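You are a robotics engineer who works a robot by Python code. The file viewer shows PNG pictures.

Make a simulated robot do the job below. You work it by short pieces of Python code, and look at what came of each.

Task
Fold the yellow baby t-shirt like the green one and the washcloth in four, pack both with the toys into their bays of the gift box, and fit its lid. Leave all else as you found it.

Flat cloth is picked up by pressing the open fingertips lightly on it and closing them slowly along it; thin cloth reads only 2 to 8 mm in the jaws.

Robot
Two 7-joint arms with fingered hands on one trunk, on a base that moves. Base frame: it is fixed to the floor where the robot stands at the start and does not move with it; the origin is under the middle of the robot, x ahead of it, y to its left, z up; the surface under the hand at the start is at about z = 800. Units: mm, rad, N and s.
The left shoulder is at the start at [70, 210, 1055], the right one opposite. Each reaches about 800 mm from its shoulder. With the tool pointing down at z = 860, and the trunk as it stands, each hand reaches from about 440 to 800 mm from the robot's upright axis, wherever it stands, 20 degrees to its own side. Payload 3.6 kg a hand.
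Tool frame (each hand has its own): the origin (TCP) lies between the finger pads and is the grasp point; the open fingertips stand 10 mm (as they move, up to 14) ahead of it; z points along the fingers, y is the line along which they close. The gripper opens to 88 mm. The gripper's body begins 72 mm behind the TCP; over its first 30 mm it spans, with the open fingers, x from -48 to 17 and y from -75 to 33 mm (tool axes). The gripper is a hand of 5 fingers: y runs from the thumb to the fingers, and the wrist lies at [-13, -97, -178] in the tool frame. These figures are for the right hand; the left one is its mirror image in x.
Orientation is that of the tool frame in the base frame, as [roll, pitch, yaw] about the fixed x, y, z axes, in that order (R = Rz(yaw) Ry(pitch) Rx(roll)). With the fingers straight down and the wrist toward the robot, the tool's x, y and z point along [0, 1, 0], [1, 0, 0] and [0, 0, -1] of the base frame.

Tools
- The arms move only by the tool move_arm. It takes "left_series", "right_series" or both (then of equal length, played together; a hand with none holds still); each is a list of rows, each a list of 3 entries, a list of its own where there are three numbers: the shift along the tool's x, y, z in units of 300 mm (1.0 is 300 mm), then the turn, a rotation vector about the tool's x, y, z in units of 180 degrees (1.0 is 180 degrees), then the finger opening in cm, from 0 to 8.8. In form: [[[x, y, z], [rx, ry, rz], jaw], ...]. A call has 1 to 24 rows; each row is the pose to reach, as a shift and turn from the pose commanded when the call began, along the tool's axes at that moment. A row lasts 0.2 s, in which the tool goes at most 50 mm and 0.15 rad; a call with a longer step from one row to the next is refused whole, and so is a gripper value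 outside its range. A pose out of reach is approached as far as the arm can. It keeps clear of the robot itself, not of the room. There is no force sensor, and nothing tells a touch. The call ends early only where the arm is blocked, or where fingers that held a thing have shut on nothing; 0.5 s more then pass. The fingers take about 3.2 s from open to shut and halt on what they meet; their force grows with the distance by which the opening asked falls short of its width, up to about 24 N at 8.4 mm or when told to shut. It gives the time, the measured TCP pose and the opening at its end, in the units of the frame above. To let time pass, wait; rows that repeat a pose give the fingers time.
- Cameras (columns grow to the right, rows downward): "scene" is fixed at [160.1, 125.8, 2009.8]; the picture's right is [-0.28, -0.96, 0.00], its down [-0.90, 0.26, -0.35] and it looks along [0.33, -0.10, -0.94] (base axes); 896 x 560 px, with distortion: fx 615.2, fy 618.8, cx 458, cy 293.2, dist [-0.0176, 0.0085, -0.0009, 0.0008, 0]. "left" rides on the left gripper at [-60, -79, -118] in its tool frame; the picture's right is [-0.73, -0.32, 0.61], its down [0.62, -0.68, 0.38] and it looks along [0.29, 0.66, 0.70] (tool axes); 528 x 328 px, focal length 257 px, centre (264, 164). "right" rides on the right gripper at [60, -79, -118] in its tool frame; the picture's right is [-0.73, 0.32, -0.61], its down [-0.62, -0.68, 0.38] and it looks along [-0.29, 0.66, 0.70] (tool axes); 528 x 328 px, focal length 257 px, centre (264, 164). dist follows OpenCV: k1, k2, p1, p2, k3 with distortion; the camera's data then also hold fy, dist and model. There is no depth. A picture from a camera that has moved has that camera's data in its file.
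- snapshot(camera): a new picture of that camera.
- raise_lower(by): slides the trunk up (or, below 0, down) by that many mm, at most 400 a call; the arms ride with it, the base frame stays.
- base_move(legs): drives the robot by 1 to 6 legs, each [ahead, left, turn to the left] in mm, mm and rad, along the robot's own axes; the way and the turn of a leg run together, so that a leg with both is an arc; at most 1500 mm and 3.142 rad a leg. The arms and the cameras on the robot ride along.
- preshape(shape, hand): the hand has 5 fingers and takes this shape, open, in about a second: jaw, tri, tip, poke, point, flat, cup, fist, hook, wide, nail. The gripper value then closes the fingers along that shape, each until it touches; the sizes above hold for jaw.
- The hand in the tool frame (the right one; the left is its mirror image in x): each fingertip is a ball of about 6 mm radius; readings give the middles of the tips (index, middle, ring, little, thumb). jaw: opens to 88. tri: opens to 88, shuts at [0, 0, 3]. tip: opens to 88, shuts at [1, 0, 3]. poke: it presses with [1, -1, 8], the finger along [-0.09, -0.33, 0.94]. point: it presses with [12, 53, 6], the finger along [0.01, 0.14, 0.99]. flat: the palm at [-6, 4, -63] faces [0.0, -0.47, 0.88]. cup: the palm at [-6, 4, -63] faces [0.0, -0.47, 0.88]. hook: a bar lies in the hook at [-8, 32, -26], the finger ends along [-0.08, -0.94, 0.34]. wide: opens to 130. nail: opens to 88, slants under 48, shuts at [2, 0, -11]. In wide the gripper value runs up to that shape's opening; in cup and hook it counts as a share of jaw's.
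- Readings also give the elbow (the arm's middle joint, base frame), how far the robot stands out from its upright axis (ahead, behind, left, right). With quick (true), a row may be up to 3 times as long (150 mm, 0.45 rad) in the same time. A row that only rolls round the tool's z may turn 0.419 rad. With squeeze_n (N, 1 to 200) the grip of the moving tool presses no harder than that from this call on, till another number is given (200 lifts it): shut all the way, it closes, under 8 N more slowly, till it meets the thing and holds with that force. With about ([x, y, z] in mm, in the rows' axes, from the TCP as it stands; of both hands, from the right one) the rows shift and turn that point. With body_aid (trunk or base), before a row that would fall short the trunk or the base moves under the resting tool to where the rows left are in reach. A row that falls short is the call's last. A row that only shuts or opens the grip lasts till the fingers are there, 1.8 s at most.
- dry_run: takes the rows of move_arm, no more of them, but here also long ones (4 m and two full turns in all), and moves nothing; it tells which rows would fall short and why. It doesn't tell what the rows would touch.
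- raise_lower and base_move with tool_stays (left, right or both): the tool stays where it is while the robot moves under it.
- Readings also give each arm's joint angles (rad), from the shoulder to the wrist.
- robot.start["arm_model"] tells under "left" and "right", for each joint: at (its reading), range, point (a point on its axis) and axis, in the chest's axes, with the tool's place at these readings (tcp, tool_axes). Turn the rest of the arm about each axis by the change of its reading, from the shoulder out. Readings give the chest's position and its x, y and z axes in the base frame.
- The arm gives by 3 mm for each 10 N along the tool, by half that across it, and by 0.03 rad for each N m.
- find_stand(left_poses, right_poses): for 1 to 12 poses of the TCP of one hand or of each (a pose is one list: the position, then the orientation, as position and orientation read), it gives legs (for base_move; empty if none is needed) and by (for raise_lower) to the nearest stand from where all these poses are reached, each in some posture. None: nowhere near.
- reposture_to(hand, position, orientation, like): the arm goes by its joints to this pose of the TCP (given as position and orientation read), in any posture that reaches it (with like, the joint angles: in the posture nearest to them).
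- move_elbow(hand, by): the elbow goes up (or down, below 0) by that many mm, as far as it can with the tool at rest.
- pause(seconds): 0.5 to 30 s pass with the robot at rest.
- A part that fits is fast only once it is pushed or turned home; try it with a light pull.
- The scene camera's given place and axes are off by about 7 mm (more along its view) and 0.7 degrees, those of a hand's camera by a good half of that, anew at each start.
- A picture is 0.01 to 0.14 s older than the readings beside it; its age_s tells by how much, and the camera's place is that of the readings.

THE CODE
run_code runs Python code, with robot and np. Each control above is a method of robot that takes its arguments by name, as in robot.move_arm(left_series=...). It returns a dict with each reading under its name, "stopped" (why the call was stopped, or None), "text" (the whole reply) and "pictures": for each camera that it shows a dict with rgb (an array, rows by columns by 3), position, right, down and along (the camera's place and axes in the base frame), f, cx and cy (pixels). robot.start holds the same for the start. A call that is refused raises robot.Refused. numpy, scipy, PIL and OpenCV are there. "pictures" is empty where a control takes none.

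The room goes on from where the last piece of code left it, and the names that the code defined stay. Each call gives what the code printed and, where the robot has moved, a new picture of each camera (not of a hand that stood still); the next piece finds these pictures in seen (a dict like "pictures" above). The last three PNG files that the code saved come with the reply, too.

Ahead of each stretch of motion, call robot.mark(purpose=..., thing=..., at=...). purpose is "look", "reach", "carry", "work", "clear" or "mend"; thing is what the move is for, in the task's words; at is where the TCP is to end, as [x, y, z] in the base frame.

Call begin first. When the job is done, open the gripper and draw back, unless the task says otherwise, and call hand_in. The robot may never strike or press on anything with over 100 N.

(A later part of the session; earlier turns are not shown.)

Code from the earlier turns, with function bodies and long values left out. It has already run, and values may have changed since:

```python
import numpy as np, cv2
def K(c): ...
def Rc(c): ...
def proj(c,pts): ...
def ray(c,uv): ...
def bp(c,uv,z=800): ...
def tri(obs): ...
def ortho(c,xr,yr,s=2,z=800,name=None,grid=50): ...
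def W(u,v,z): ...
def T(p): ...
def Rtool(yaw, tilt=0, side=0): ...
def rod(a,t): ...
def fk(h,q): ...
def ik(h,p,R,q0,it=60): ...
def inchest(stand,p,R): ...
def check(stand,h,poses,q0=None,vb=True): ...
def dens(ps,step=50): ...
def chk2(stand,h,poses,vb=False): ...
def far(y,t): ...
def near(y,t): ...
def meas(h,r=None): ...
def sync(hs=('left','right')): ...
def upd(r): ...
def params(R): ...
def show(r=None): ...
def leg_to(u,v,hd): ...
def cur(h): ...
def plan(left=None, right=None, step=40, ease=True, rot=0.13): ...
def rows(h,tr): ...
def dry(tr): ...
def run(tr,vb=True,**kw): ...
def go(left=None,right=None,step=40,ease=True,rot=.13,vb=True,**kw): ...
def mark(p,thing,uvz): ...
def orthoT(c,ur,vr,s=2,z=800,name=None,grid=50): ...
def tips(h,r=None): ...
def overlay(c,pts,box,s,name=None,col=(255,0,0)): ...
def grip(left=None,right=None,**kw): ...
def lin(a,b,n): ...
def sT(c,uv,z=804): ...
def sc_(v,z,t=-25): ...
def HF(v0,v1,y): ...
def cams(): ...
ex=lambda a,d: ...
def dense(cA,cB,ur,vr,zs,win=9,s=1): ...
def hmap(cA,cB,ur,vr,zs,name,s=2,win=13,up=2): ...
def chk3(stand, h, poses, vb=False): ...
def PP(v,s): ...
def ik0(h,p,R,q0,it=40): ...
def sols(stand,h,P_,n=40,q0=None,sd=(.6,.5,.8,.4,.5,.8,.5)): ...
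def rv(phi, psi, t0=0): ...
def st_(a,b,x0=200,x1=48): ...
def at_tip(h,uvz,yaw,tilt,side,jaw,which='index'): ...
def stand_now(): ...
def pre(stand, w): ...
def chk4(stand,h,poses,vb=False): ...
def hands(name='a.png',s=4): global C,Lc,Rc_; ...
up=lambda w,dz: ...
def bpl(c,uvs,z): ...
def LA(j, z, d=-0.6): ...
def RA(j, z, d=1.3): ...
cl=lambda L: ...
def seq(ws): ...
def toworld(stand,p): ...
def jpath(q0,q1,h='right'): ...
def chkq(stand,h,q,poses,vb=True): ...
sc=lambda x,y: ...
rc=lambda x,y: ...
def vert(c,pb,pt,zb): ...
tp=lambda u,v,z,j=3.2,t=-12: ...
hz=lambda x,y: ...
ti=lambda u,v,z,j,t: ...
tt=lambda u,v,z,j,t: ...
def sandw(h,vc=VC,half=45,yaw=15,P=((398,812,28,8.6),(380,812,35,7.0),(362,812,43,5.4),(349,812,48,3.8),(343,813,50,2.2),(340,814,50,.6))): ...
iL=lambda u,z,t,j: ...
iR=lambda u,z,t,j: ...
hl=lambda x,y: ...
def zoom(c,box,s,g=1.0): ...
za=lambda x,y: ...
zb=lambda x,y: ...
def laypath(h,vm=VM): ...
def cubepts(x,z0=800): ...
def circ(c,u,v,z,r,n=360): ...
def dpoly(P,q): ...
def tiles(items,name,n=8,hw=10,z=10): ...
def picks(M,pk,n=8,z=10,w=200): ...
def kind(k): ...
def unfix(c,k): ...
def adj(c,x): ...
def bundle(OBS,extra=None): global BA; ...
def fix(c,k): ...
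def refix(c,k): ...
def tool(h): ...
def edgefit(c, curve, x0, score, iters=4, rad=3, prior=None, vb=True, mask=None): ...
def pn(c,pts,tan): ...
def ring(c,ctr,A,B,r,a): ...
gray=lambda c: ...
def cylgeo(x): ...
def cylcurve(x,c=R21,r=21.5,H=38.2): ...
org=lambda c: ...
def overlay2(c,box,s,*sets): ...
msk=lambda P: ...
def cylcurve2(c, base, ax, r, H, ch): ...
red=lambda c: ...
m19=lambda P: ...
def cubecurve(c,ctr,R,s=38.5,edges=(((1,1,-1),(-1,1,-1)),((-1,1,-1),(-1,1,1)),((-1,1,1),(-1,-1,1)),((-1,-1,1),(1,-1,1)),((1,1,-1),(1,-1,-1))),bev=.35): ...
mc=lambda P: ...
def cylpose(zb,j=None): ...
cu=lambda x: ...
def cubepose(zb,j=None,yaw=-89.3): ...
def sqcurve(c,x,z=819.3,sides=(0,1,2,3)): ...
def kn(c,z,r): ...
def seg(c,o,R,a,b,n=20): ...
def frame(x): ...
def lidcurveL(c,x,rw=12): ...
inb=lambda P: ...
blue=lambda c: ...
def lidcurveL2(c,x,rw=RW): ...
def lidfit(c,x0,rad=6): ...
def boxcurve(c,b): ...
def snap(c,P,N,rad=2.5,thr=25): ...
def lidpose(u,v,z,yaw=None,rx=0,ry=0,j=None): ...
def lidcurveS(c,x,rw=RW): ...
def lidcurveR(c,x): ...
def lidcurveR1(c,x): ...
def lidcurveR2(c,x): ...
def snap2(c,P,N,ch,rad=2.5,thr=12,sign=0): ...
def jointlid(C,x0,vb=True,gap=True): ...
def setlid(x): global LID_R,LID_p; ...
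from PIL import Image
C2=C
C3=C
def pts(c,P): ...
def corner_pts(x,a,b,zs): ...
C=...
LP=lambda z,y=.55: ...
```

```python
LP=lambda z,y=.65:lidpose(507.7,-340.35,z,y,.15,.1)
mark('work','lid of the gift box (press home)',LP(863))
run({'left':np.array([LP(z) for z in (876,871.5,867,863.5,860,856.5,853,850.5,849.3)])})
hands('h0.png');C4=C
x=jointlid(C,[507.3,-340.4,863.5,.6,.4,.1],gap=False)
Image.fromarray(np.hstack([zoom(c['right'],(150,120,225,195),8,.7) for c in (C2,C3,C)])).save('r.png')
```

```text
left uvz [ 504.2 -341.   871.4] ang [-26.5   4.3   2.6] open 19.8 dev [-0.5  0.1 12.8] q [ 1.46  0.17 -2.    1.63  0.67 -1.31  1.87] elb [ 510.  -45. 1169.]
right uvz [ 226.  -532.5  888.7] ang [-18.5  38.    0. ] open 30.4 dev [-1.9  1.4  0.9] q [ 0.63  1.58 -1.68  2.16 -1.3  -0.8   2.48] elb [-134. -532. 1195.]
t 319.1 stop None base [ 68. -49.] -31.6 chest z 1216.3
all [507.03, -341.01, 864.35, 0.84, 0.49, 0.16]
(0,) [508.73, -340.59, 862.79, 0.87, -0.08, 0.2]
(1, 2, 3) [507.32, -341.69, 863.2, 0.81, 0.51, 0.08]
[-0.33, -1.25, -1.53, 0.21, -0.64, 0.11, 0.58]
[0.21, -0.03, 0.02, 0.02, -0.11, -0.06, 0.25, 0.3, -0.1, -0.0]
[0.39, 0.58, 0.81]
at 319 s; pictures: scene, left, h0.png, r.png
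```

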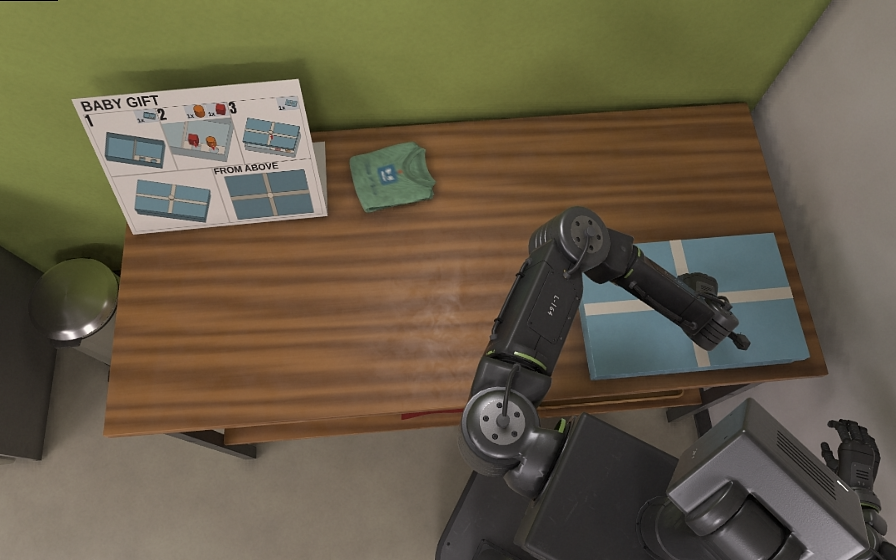

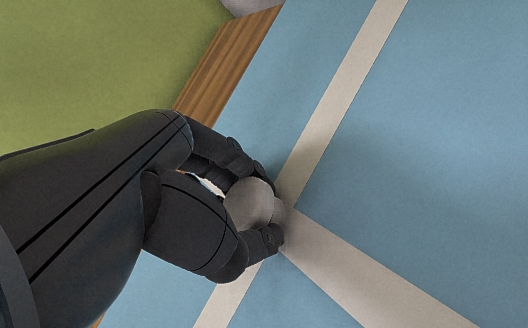

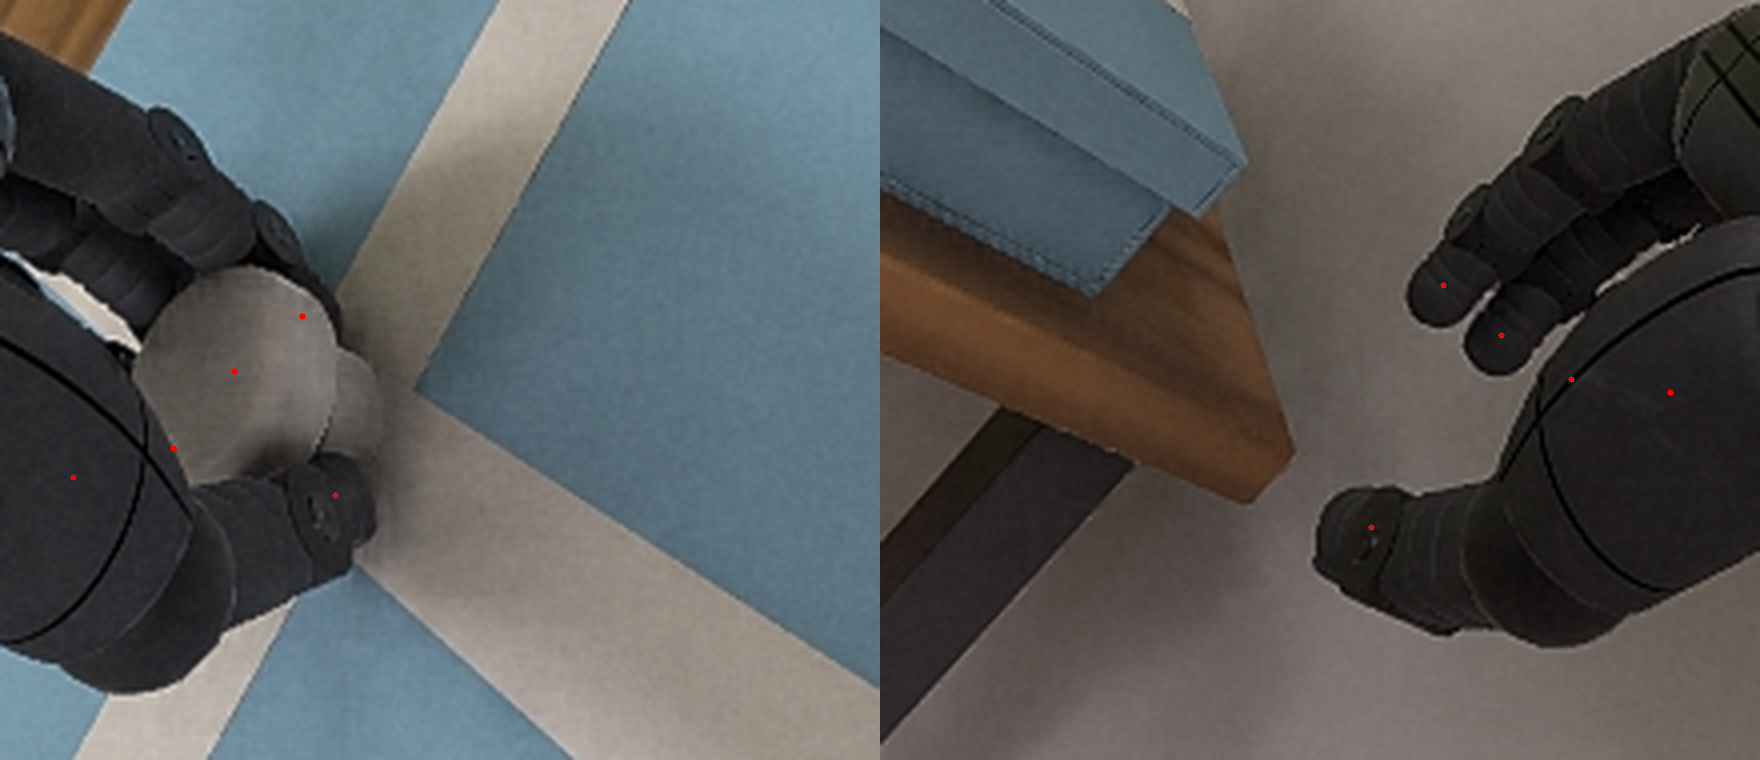

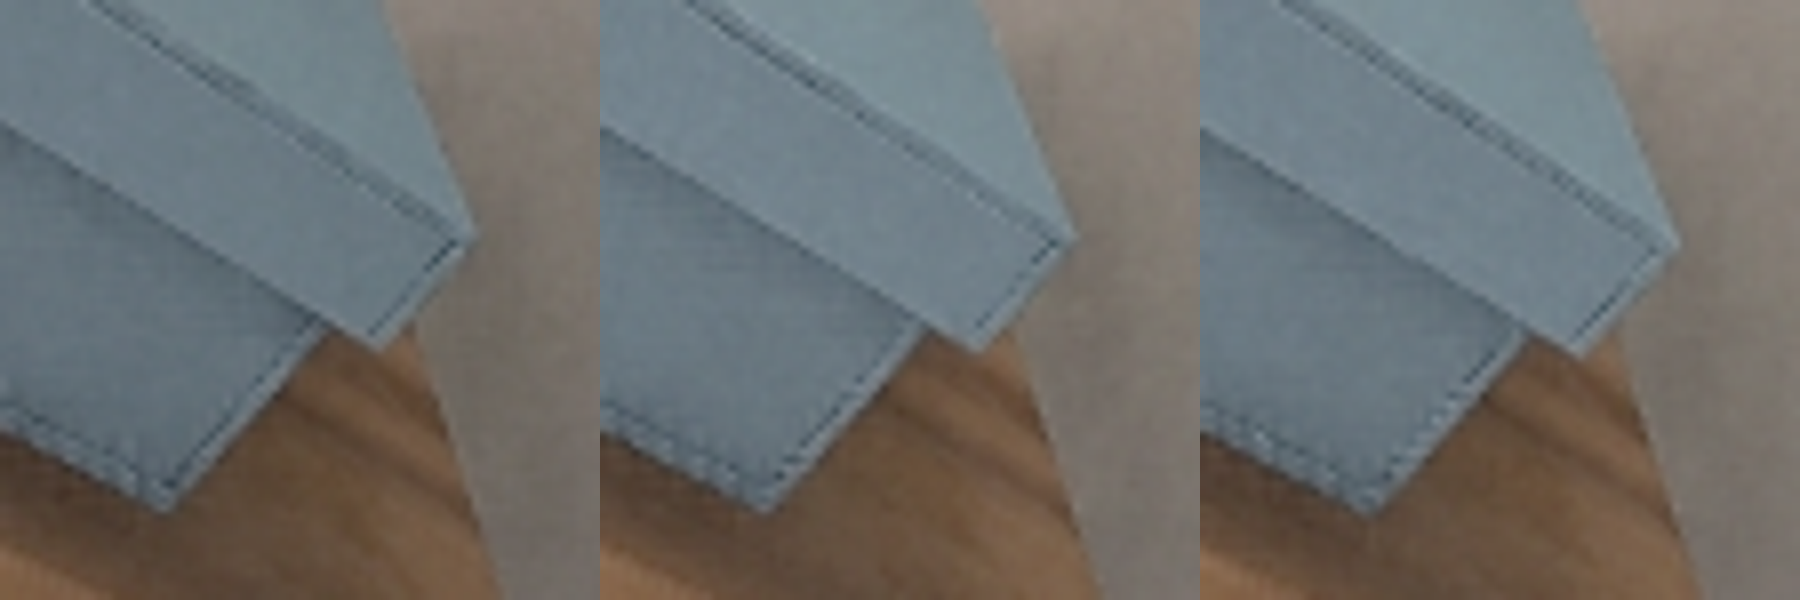

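```python
print(np.round(LP(864),2))
mark('work','lid of the gift box (light pull to check the fit)',LP(864))
run({'left':np.array([LP(z) for z in (854,859,862.3,863.5,864)])})
hands('h0.png');C5=C
x=jointlid(C,[507.5,-340.8,864,.8,.4,.1],gap=False)
Image.fromarray(np.hstack([zoom(c['right'],(150,120,225,195),8,.7) for c in (C2,C4,C)])).save('r.png')
```

```text
[ 504.71 -341.17  873.25  -26.82    4.05    3.13    1.25]
left uvz [ 504.7 -341.4  873.8] ang [-26.6   4.    3. ] open 18.9 dev [-0.  -0.2  0.5] q [ 1.47  0.17 -2.01  1.65  0.68 -1.31  1.88] elb [ 511.  -45. 1175.]
right uvz [ 227.6 -533.9  888.1] ang [-18.6  37.9   0.1] open 30.4 dev [-0.3  0.   0.3] q [ 0.63  1.59 -1.68  2.17 -1.3  -0.8   2.48] elb [-134. -532. 1196.]
t 320.5 stop None base [ 68. -49.] -31.6 chest z 1217.1
all [507.23, -340.77, 865.65, 1.08, 0.39, 0.57]
(0,) [508.35, -340.46, 864.45, 0.99, -0.16, 0.63]
(1, 2, 3) [507.49, -341.35, 864.93, 1.08, 0.47, 0.45]
[-0.15, -0.9, -0.8, 0.01, -0.64, 0.3, 0.55]
[0.2, -0.1, 0.0, -0.05, -0.05, 0.0, 0.3, 0.3, -0.1, -0.2]
[0.09, 0.6, 0.5]
at 321 s; pictures: scene, h0.png, r.png
```

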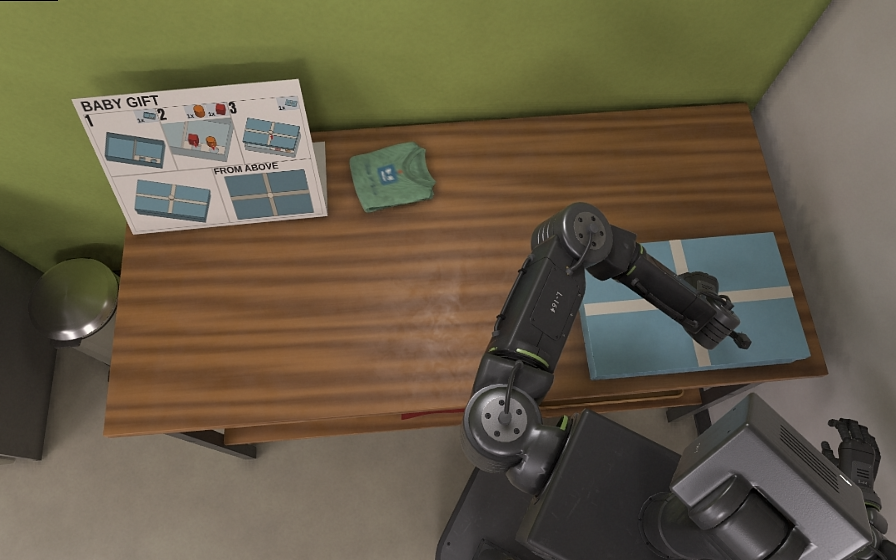

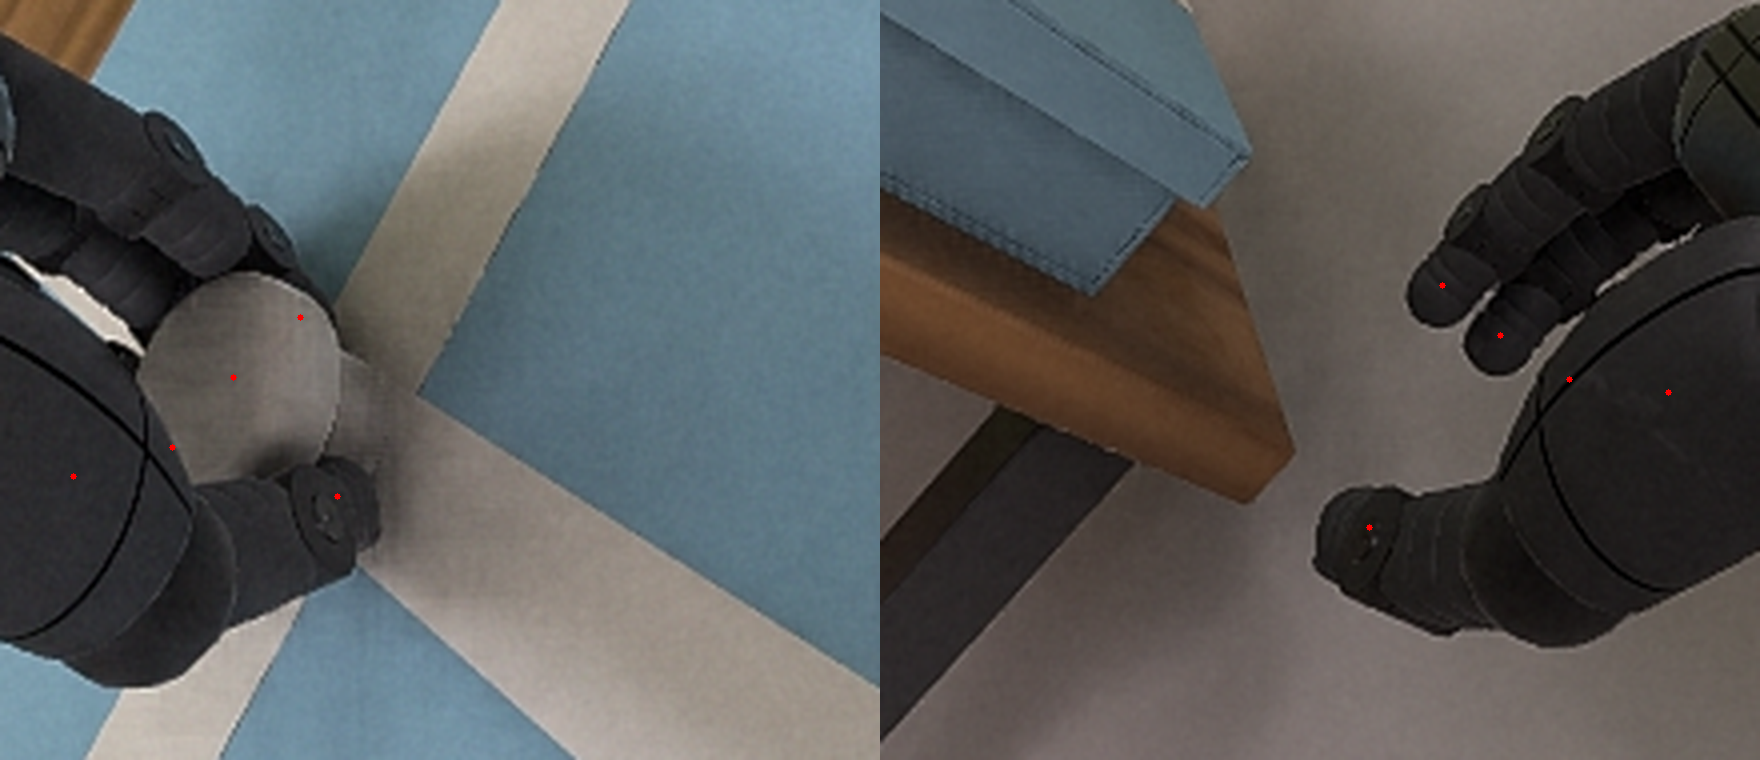

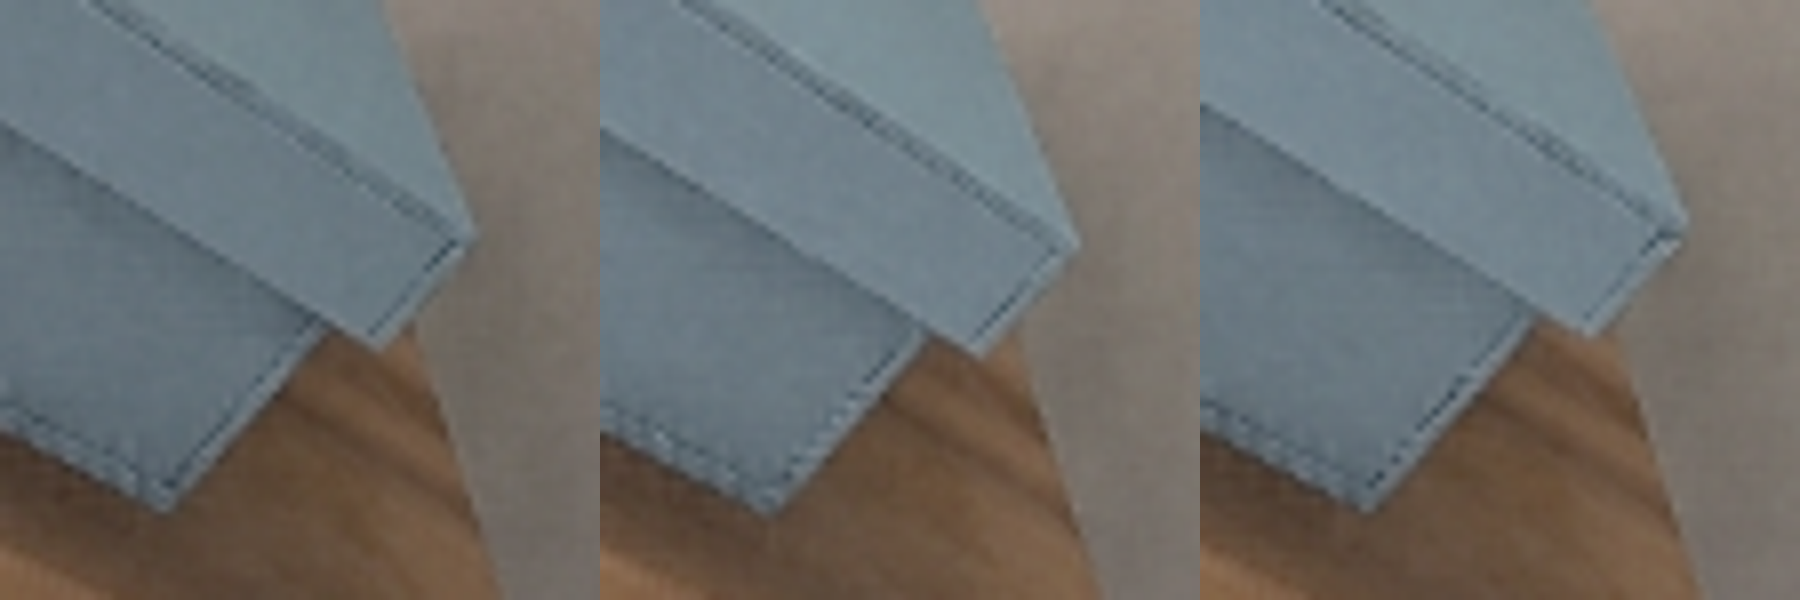

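```python
setlid([507.9,-340.9,864.7,1.03,.16,.53])
LP=lambda z,j=None:lidpose(507.6,-340.5,z,.7,.22,.2,j)
mark('work','lid of the gift box (press home)',LP(863))
run({'left':np.array([LP(z) for z in (863.3,860.5,858.5,860.5,862.6)])})
C=cams(); x=jointlid(C,[507.3,-340.6,863.5,.8,.4,.1],gap=False)
mark('clear','lid of the gift box',LP(866))
run({'left':np.array([LP(863.2,2.6),LP(866,5.6)])})
hands('h0.png')
x=jointlid(C,[507.3,-340.6,863.5,.8,.4,.1],gap=False)
w=cur('left')
way=[(w[0],w[1],w[2]+45,*w[3:6],5.6),(495,-270,965,-24,10,2,5.6),(455,-40,975,-18,20,0,5.6)]
tr=plan(left=way,step=42)
print(len(tr['left'])); print(robot.dry_run(left_series=rows('left',tr['left']))['text'])
```

```text
left uvz [ 504.4 -341.   872.6] ang [-27.1   4.3   3.2] open 19.2 dev [ 0.  -0.2  1.5] q [ 1.47  0.17 -2.01  1.64  0.67 -1.31  1.87] elb [ 511.  -45. 1174.]
right uvz [ 227.6 -533.8  887.9] ang [-18.5  37.9   0.1] open 30.4 dev [-0.3  0.1  0.1] q [ 0.63  1.58 -1.68  2.16 -1.3  -0.8   2.48] elb [-134. -532. 1195.]
t 321.7 stop None base [ 68. -49.] -31.6 chest z 1217.1
all [506.79, -340.79, 864.77, 0.86, 0.44, 0.24]
(0,) [508.37, -340.35, 863.26, 0.88, -0.05, 0.21]
(1, 2, 3) [507.02, -341.38, 863.87, 0.84, 0.5, 0.14]
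[-0.26, -1.09, -1.09, 0.21, -0.7, 0.21, 0.5]
[0.19, -0.11, 0.05, -0.0, -0.05, -0.1, 0.2, 0.3, -0.09, -0.09]
[0.31, 0.64, 0.5]
left uvz [ 504.6 -341.   874.7] ang [-27.2   4.4   3.2] open 61.9 dev [ 0.2 -0.2  0.2] q [ 1.47  0.17 -2.01  1.65  0.67 -1.31  1.87] elb [ 511.  -45. 1175.]
right uvz [ 227.5 -534.1  887.9] ang [-18.6  37.9   0.1] open 30.4 dev [-0.4 -0.1  0.1] q [ 0.63  1.59 -1.68  2.17 -1.3  -0.8   2.48] elb [-134. -532. 1196.]
t 323.2 stop None base [ 68. -49.] -31.6 chest z 1217.1
all [507.02, -341.16, 864.98, 0.84, 0.53, 0.16]
(0,) [508.26, -340.87, 863.43, 0.76, -0.19, 0.25]
(1, 2, 3) [507.22, -341.65, 864.14, 0.82, 0.54, 0.08]
[-0.1, -0.88, -0.87, 0.2, -0.6, 0.88, '-']
[0.2, -0.02, 0.01, 0.01, -0.1, -0.0, 0.25, 0.25, -0.1, -0.1]
[0.25, 0.45, 0.6]
11
left hand would fall short: row 7, 8, 9, 10, 11 (row 7: joint 3, 4, 6 at its end (1 is at the shoulder); short by 8.0 mm and 0.017 rad; the last pose is in reach with the trunk moved by 150.0 mm; with body_aid the robot looks for a place from which the rows are in reach)
left fingertips at the last pose, as now bent (base frame): [[464.0, -150.0, 984.0], [471.0, -137.0, 984.0], [477.0, -125.0, 986.0], [481.0, -113.0, 997.0], [401.0, -110.0, 958.0]]
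at 323 s; pictures: scene, left, h0.png
```

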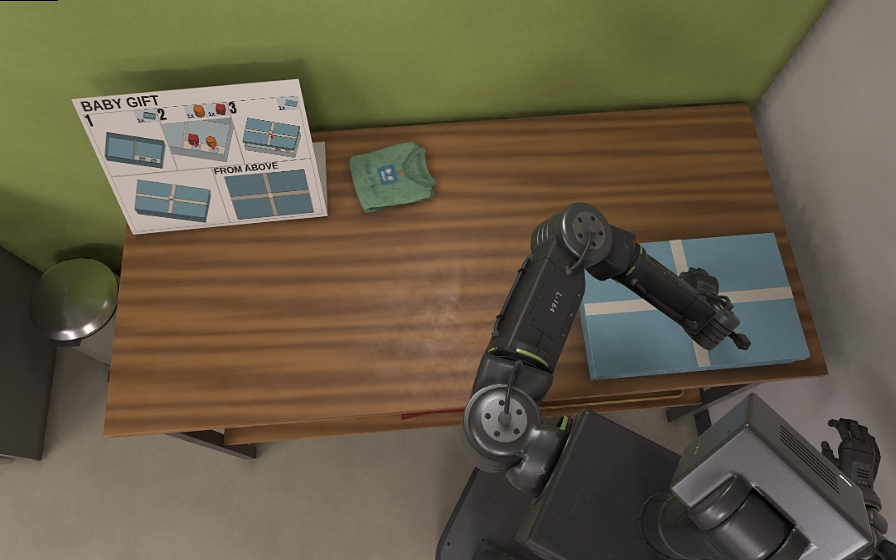

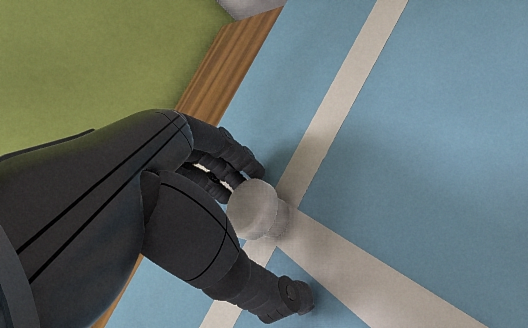

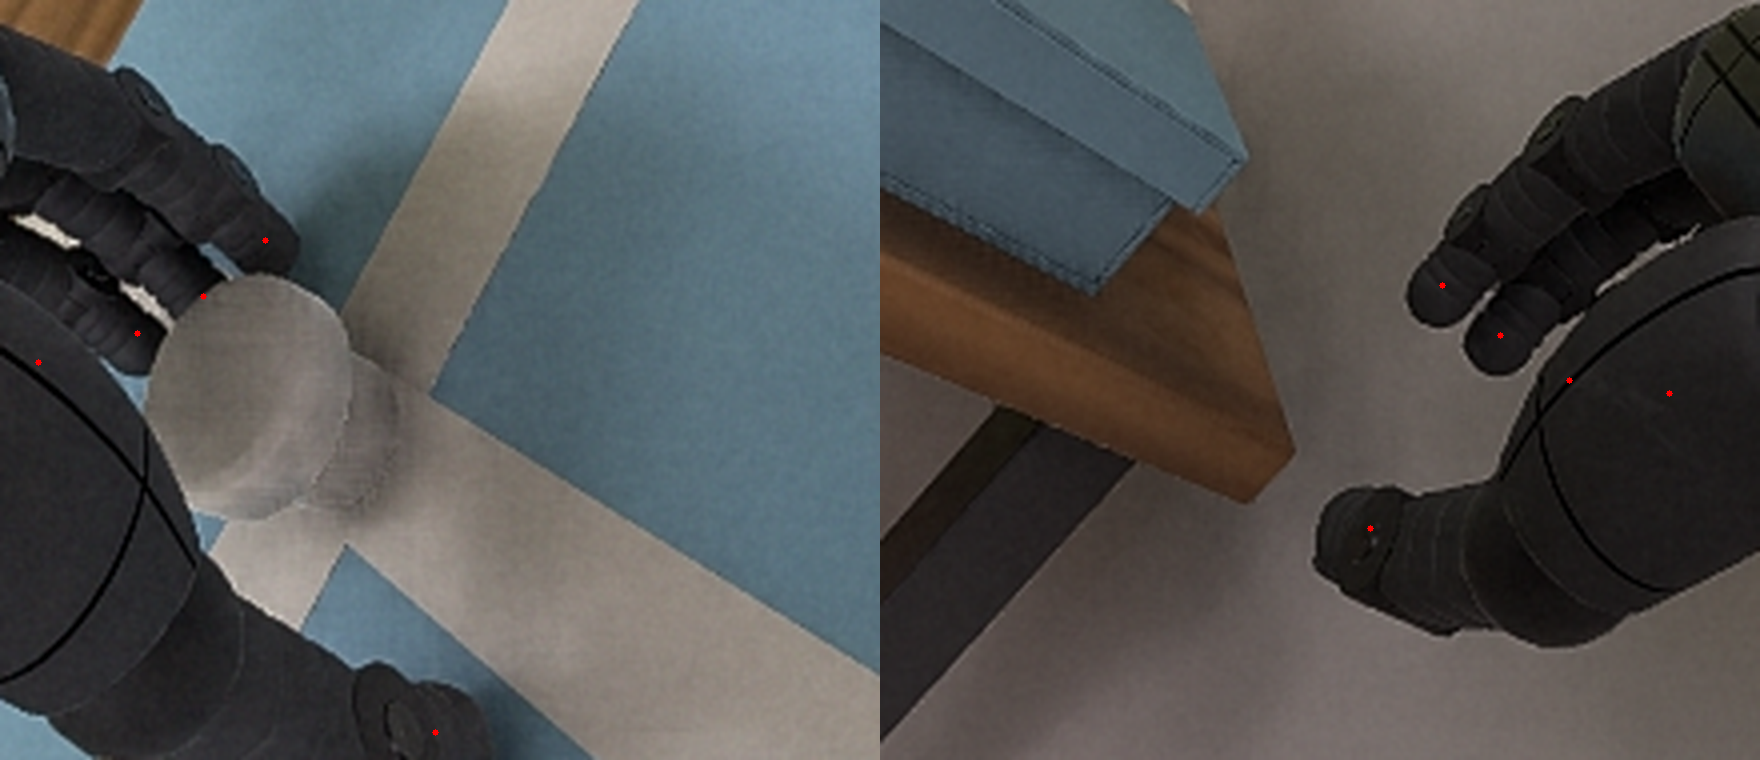

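```python
w=cur('left')
for end in [(560,-40,960,-18,20,0),(540,-30,950,-25,30,0),(580,0,950,-10,25,0),(520,-40,940,-25,25,0),(560,20,940,-15,30,0),(500,-20,930,-20,15,0)]:
    way=[(w[0],w[1],w[2]+42,*w[3:6],5.6),((w[0]*2+end[0])/3,-275,940,-26,12,2,5.6),(*end,5.6)]
    tr=plan(left=way,step=42)
    print(end,len(tr['left']),robot.dry_run(left_series=rows('left',tr['left']))['text'].split('\n')[0])
```

```text
(560, -40, 960, -18, 20, 0) 10 left hand would fall short: row 7, 8, 9, 10 (row 7: joint 3, 6 at its end (1 is at the shoulder); short by 10.0 mm and 0.017 rad; the last pose is in reach with the trunk moved by 50.0 mm; with body_aid the robot looks for a place from which the rows are in reach)
(540, -30, 950, -25, 30, 0) 11 left hand would fall short: row 7, 8, 9, 10, 11 (row 7: joint 3, 6 at its end (1 is at the shoulder); short by 39.0 mm and 0.07 rad; the last pose is in reach with the trunk moved by 50.0 mm; with body_aid the robot looks for a place from which the rows are in reach)
(580, 0, 950, -10, 25, 0) 11 left hand would fall short: row 7, 8, 9, 10, 11 (row 7: joint 3, 6 at its end (1 is at the shoulder); short by 9.0 mm and 0.035 rad; the last pose is in reach with the trunk moved by 50.0 mm; with body_aid the robot looks for a place from which the rows are in reach)
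(520, -40, 940, -25, 25, 0) 10 left hand would fall short: row 6, 7, 8, 9, 10 (row 6: joint 3, 6 at its end (1 is at the shoulder); short by 25.0 mm and 0.035 rad; the last pose is in reach with the trunk moved by 50.0 mm; with body_aid the robot looks for a place from which the rows are in reach)
(560, 20, 940, -15, 30, 0) 12 left hand would fall short: row 7, 8, 9, 10, 11, 12 (row 7: joint 3, 6 at its end (1 is at the shoulder); short by 40.0 mm and 0.052 rad; the last pose is in reach with the trunk moved by 50.0 mm; with body_aid the robot looks for a place from which the rows are in reach)
(500, -20, 930, -20, 15, 0) 11 left hand would fall short: row 7, 8, 9, 10, 11 (row 7: joint 3, 6 at its end (1 is at the shoulder); short by 20.0 mm and 0.017 rad; the last pose is in reach with the trunk moved by 100.0 mm; with body_aid the robot looks for a place from which the rows are in reach)
at 323 s; pictures: scene
```

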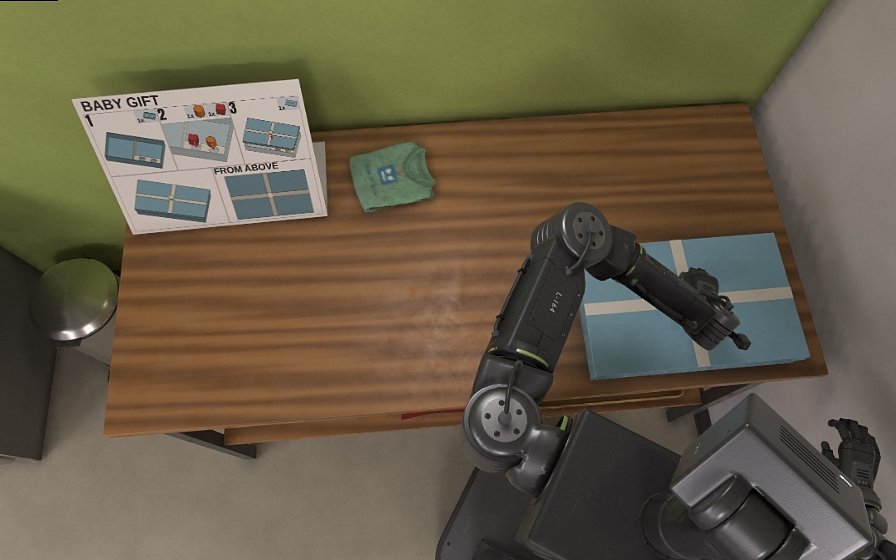

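```python
for mid,end in [((545,-270,935,-22,2,2),(620,-30,930,-5,0,0)),((540,-270,935,-22,0,2),(590,-50,930,-10,-5,0)),((560,-270,935,-20,5,2),(680,0,935,0,10,0)),((530,-270,930,-24,0,2),(550,-70,925,-18,-5,0)),((560,-270,935,-24,5,2),(660,-10,935,-15,10,0))]:
    way=[(w[0],w[1],w[2]+40,*w[3:6],5.6),(*mid,5.6),(*end,5.6)]
    tr=plan(left=way,step=42)
    print(end,len(tr['left']),robot.dry_run(left_series=rows('left',tr['left']))['text'].split('\n')[0])
```

```text
(620, -30, 930, -5, 0, 0) 11 every row is in reach
(590, -50, 930, -10, -5, 0) 10 every row is in reach
(680, 0, 935, 0, 10, 0) 12 every row is in reach
(550, -70, 925, -18, -5, 0) 10 every row is in reach
(660, -10, 935, -15, 10, 0) 12 every row is in reach
at 323 s; pictures: scene
```

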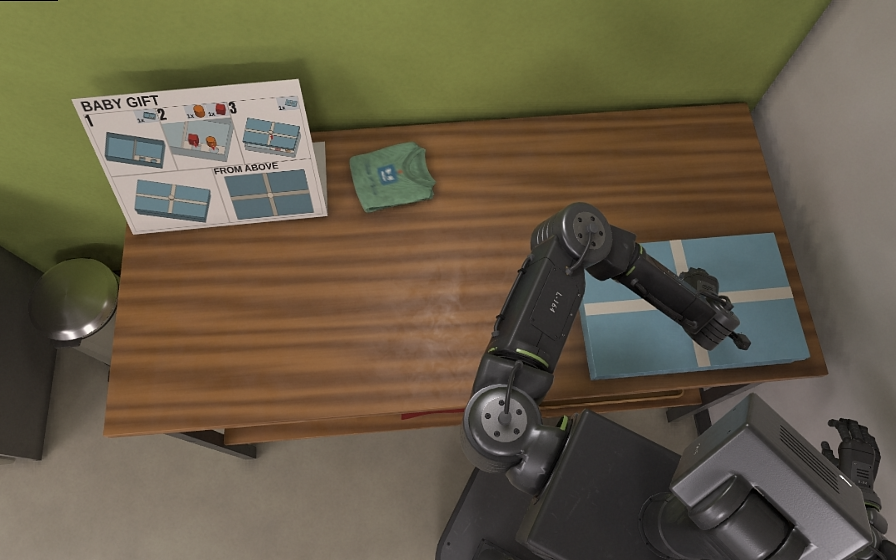

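```python
end=(620,-10,935,-10,2,0)
way=[(w[0],w[1],w[2]+40,*w[3:6],5.6),(545,-270,938,-22,2,2,5.6),(*end,5.6)]
tr=plan(left=way,step=42)
d=robot.dry_run(left_series=rows('left',tr['left']))['text'].split('\n')[0];print(d)
print(np.round(tr['left'][:4],1))
if 'every row' in d:
    mark('clear','gift box',end)
    run(tr)
C=cams()
from scipy.optimize import least_squares
x=np.array([507.2,-341.4,864,.82,.5,.1])
Image.fromarray(overlay2(C['scene'],(560,210,850,400),6,lidcurveS(C['scene'],x)[0])).save('s.png')
Image.fromarray(np.vstack([zoom(C['left'],(0,0,528,328),3,.8),zoom(C['right'],(0,0,528,220),3,.8)])).save('h0.png')
```

```text
every row is in reach
[[ 504.4 -340.8  897.4  -27.2    4.3    3.3    5.6]
 [ 514.7 -324.6  927.9  -25.9    3.6    3.     5.6]
 [ 535.4 -289.6  936.5  -23.3    2.3    2.3    5.6]
 [ 552.5 -251.7  938.   -20.9    2.     1.8    5.6]]
left uvz [620.1  -9.4 934.9] ang [-10.2   2.1  -0.4] open 54.7 dev [ 0.1  0.6 -0.1] q [ 1.74  1.34 -2.16  2.26  0.58 -1.14  1.62] elb [ 474.  292. 1216.]
right uvz [ 228.  -533.4  888.1] ang [-18.5  37.9  -0. ] open 30.4 dev [0.1 0.6 0.3] q [ 0.63  1.59 -1.68  2.16 -1.3  -0.8   2.48] elb [-134. -532. 1195.]
t 325.9 stop None base [ 68. -49.] -31.6 chest z 1216.6
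at 326 s; pictures: scene, left, s.png, h0.png
```

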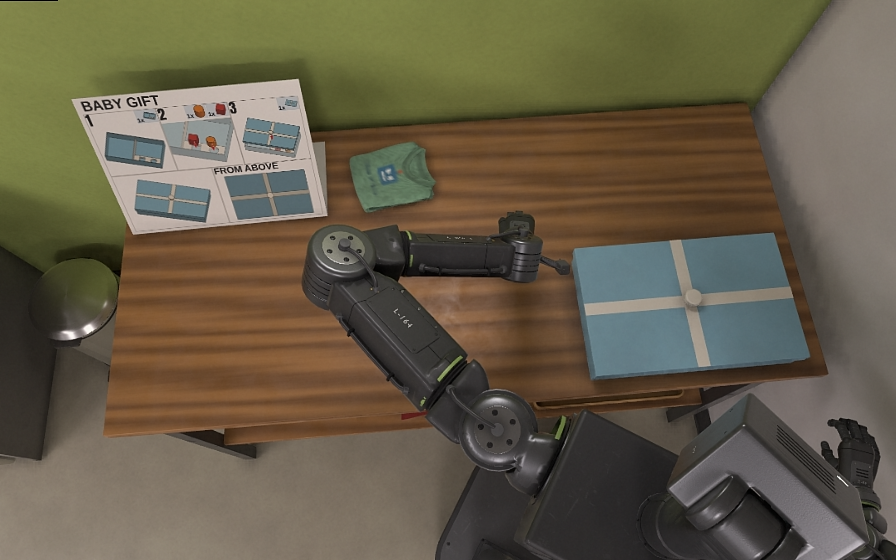

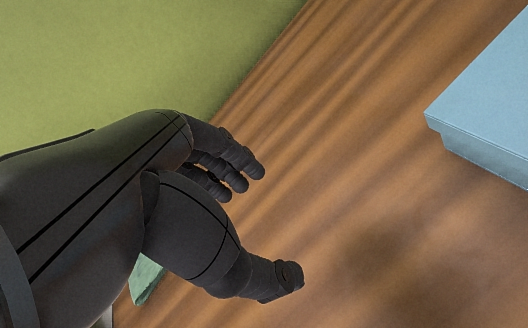

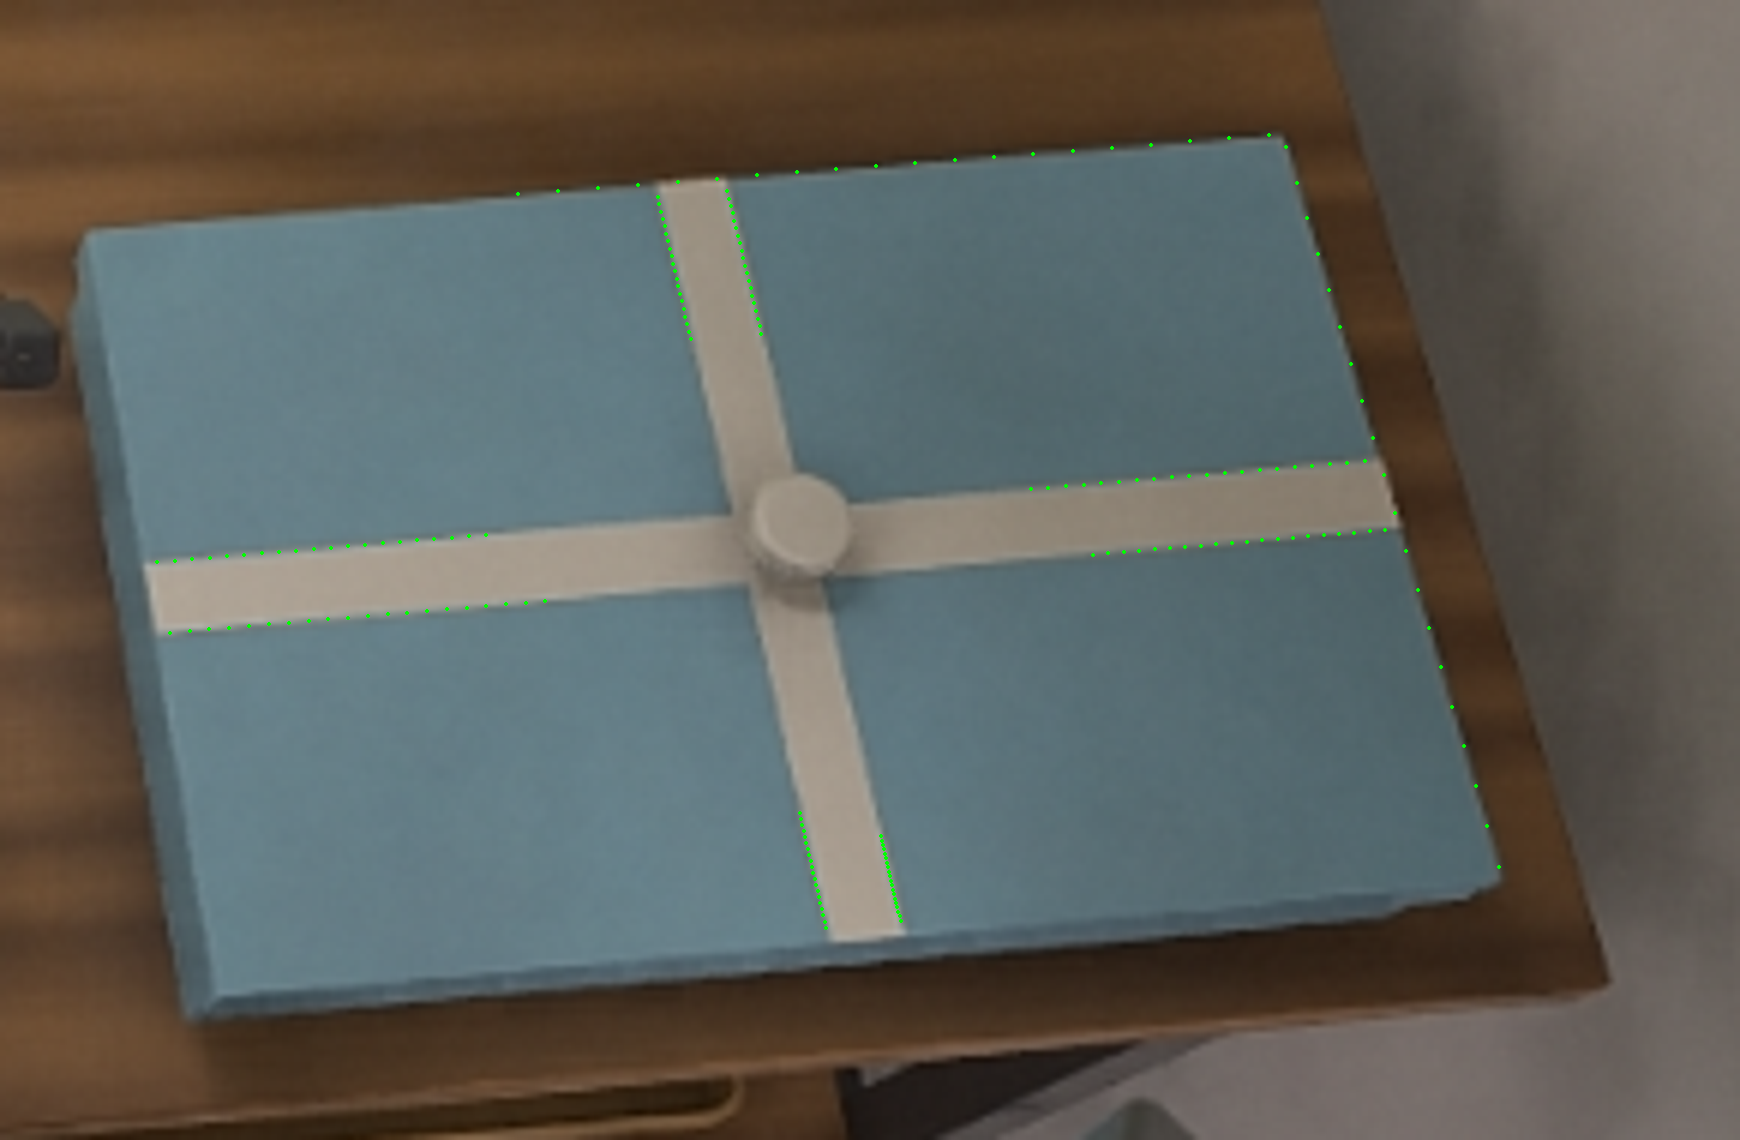

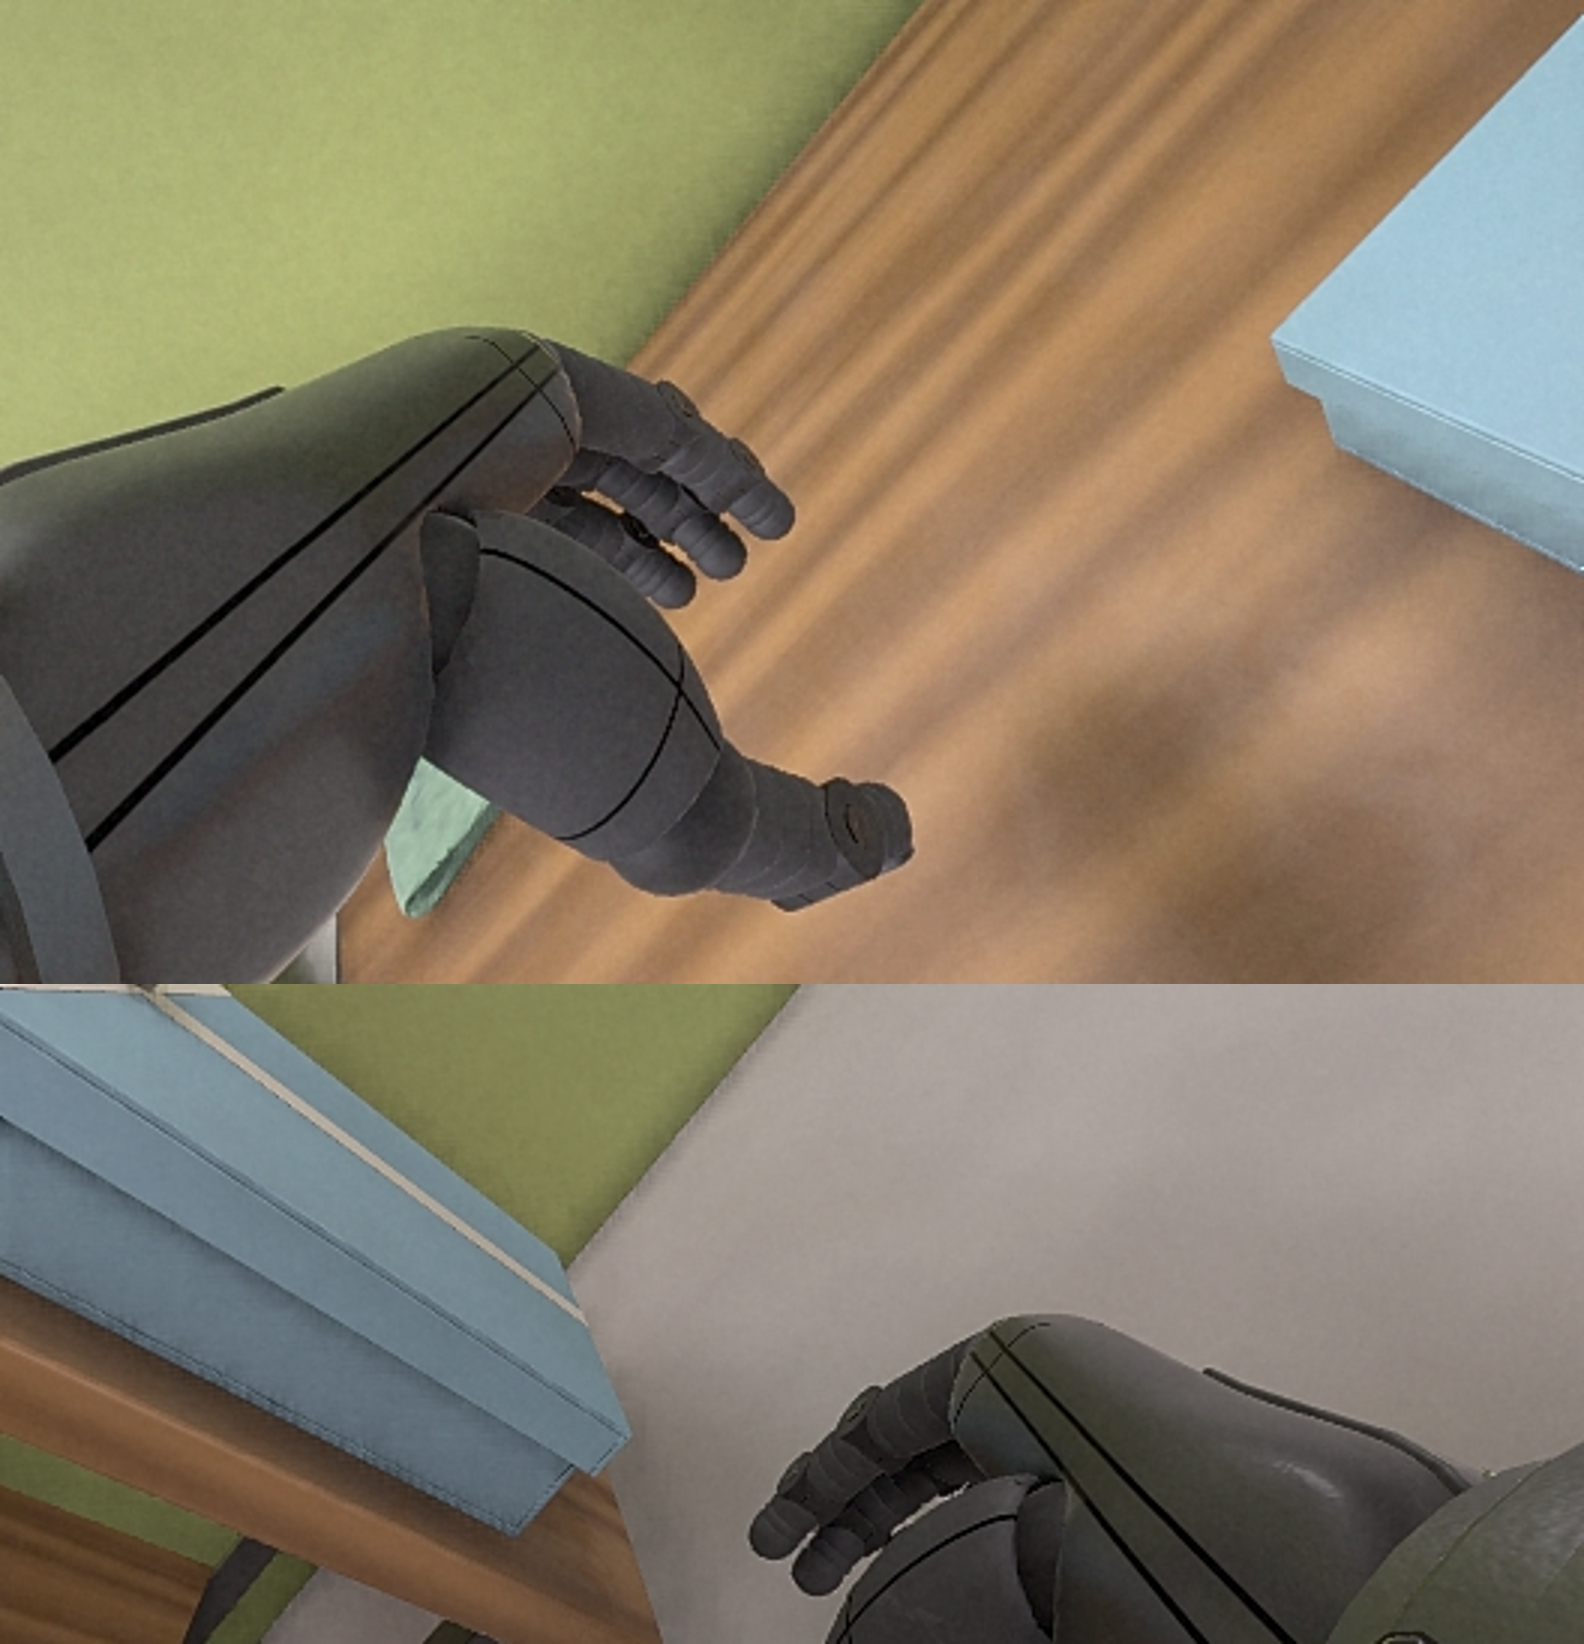

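```python
a=robot.start['pictures']['scene']['rgb'];b=C['scene']['rgb']
Image.fromarray(np.vstack([a,b])).resize((1344,1680),Image.LANCZOS).save('s.png')
```

```text
at 326 s; pictures: s.png
```

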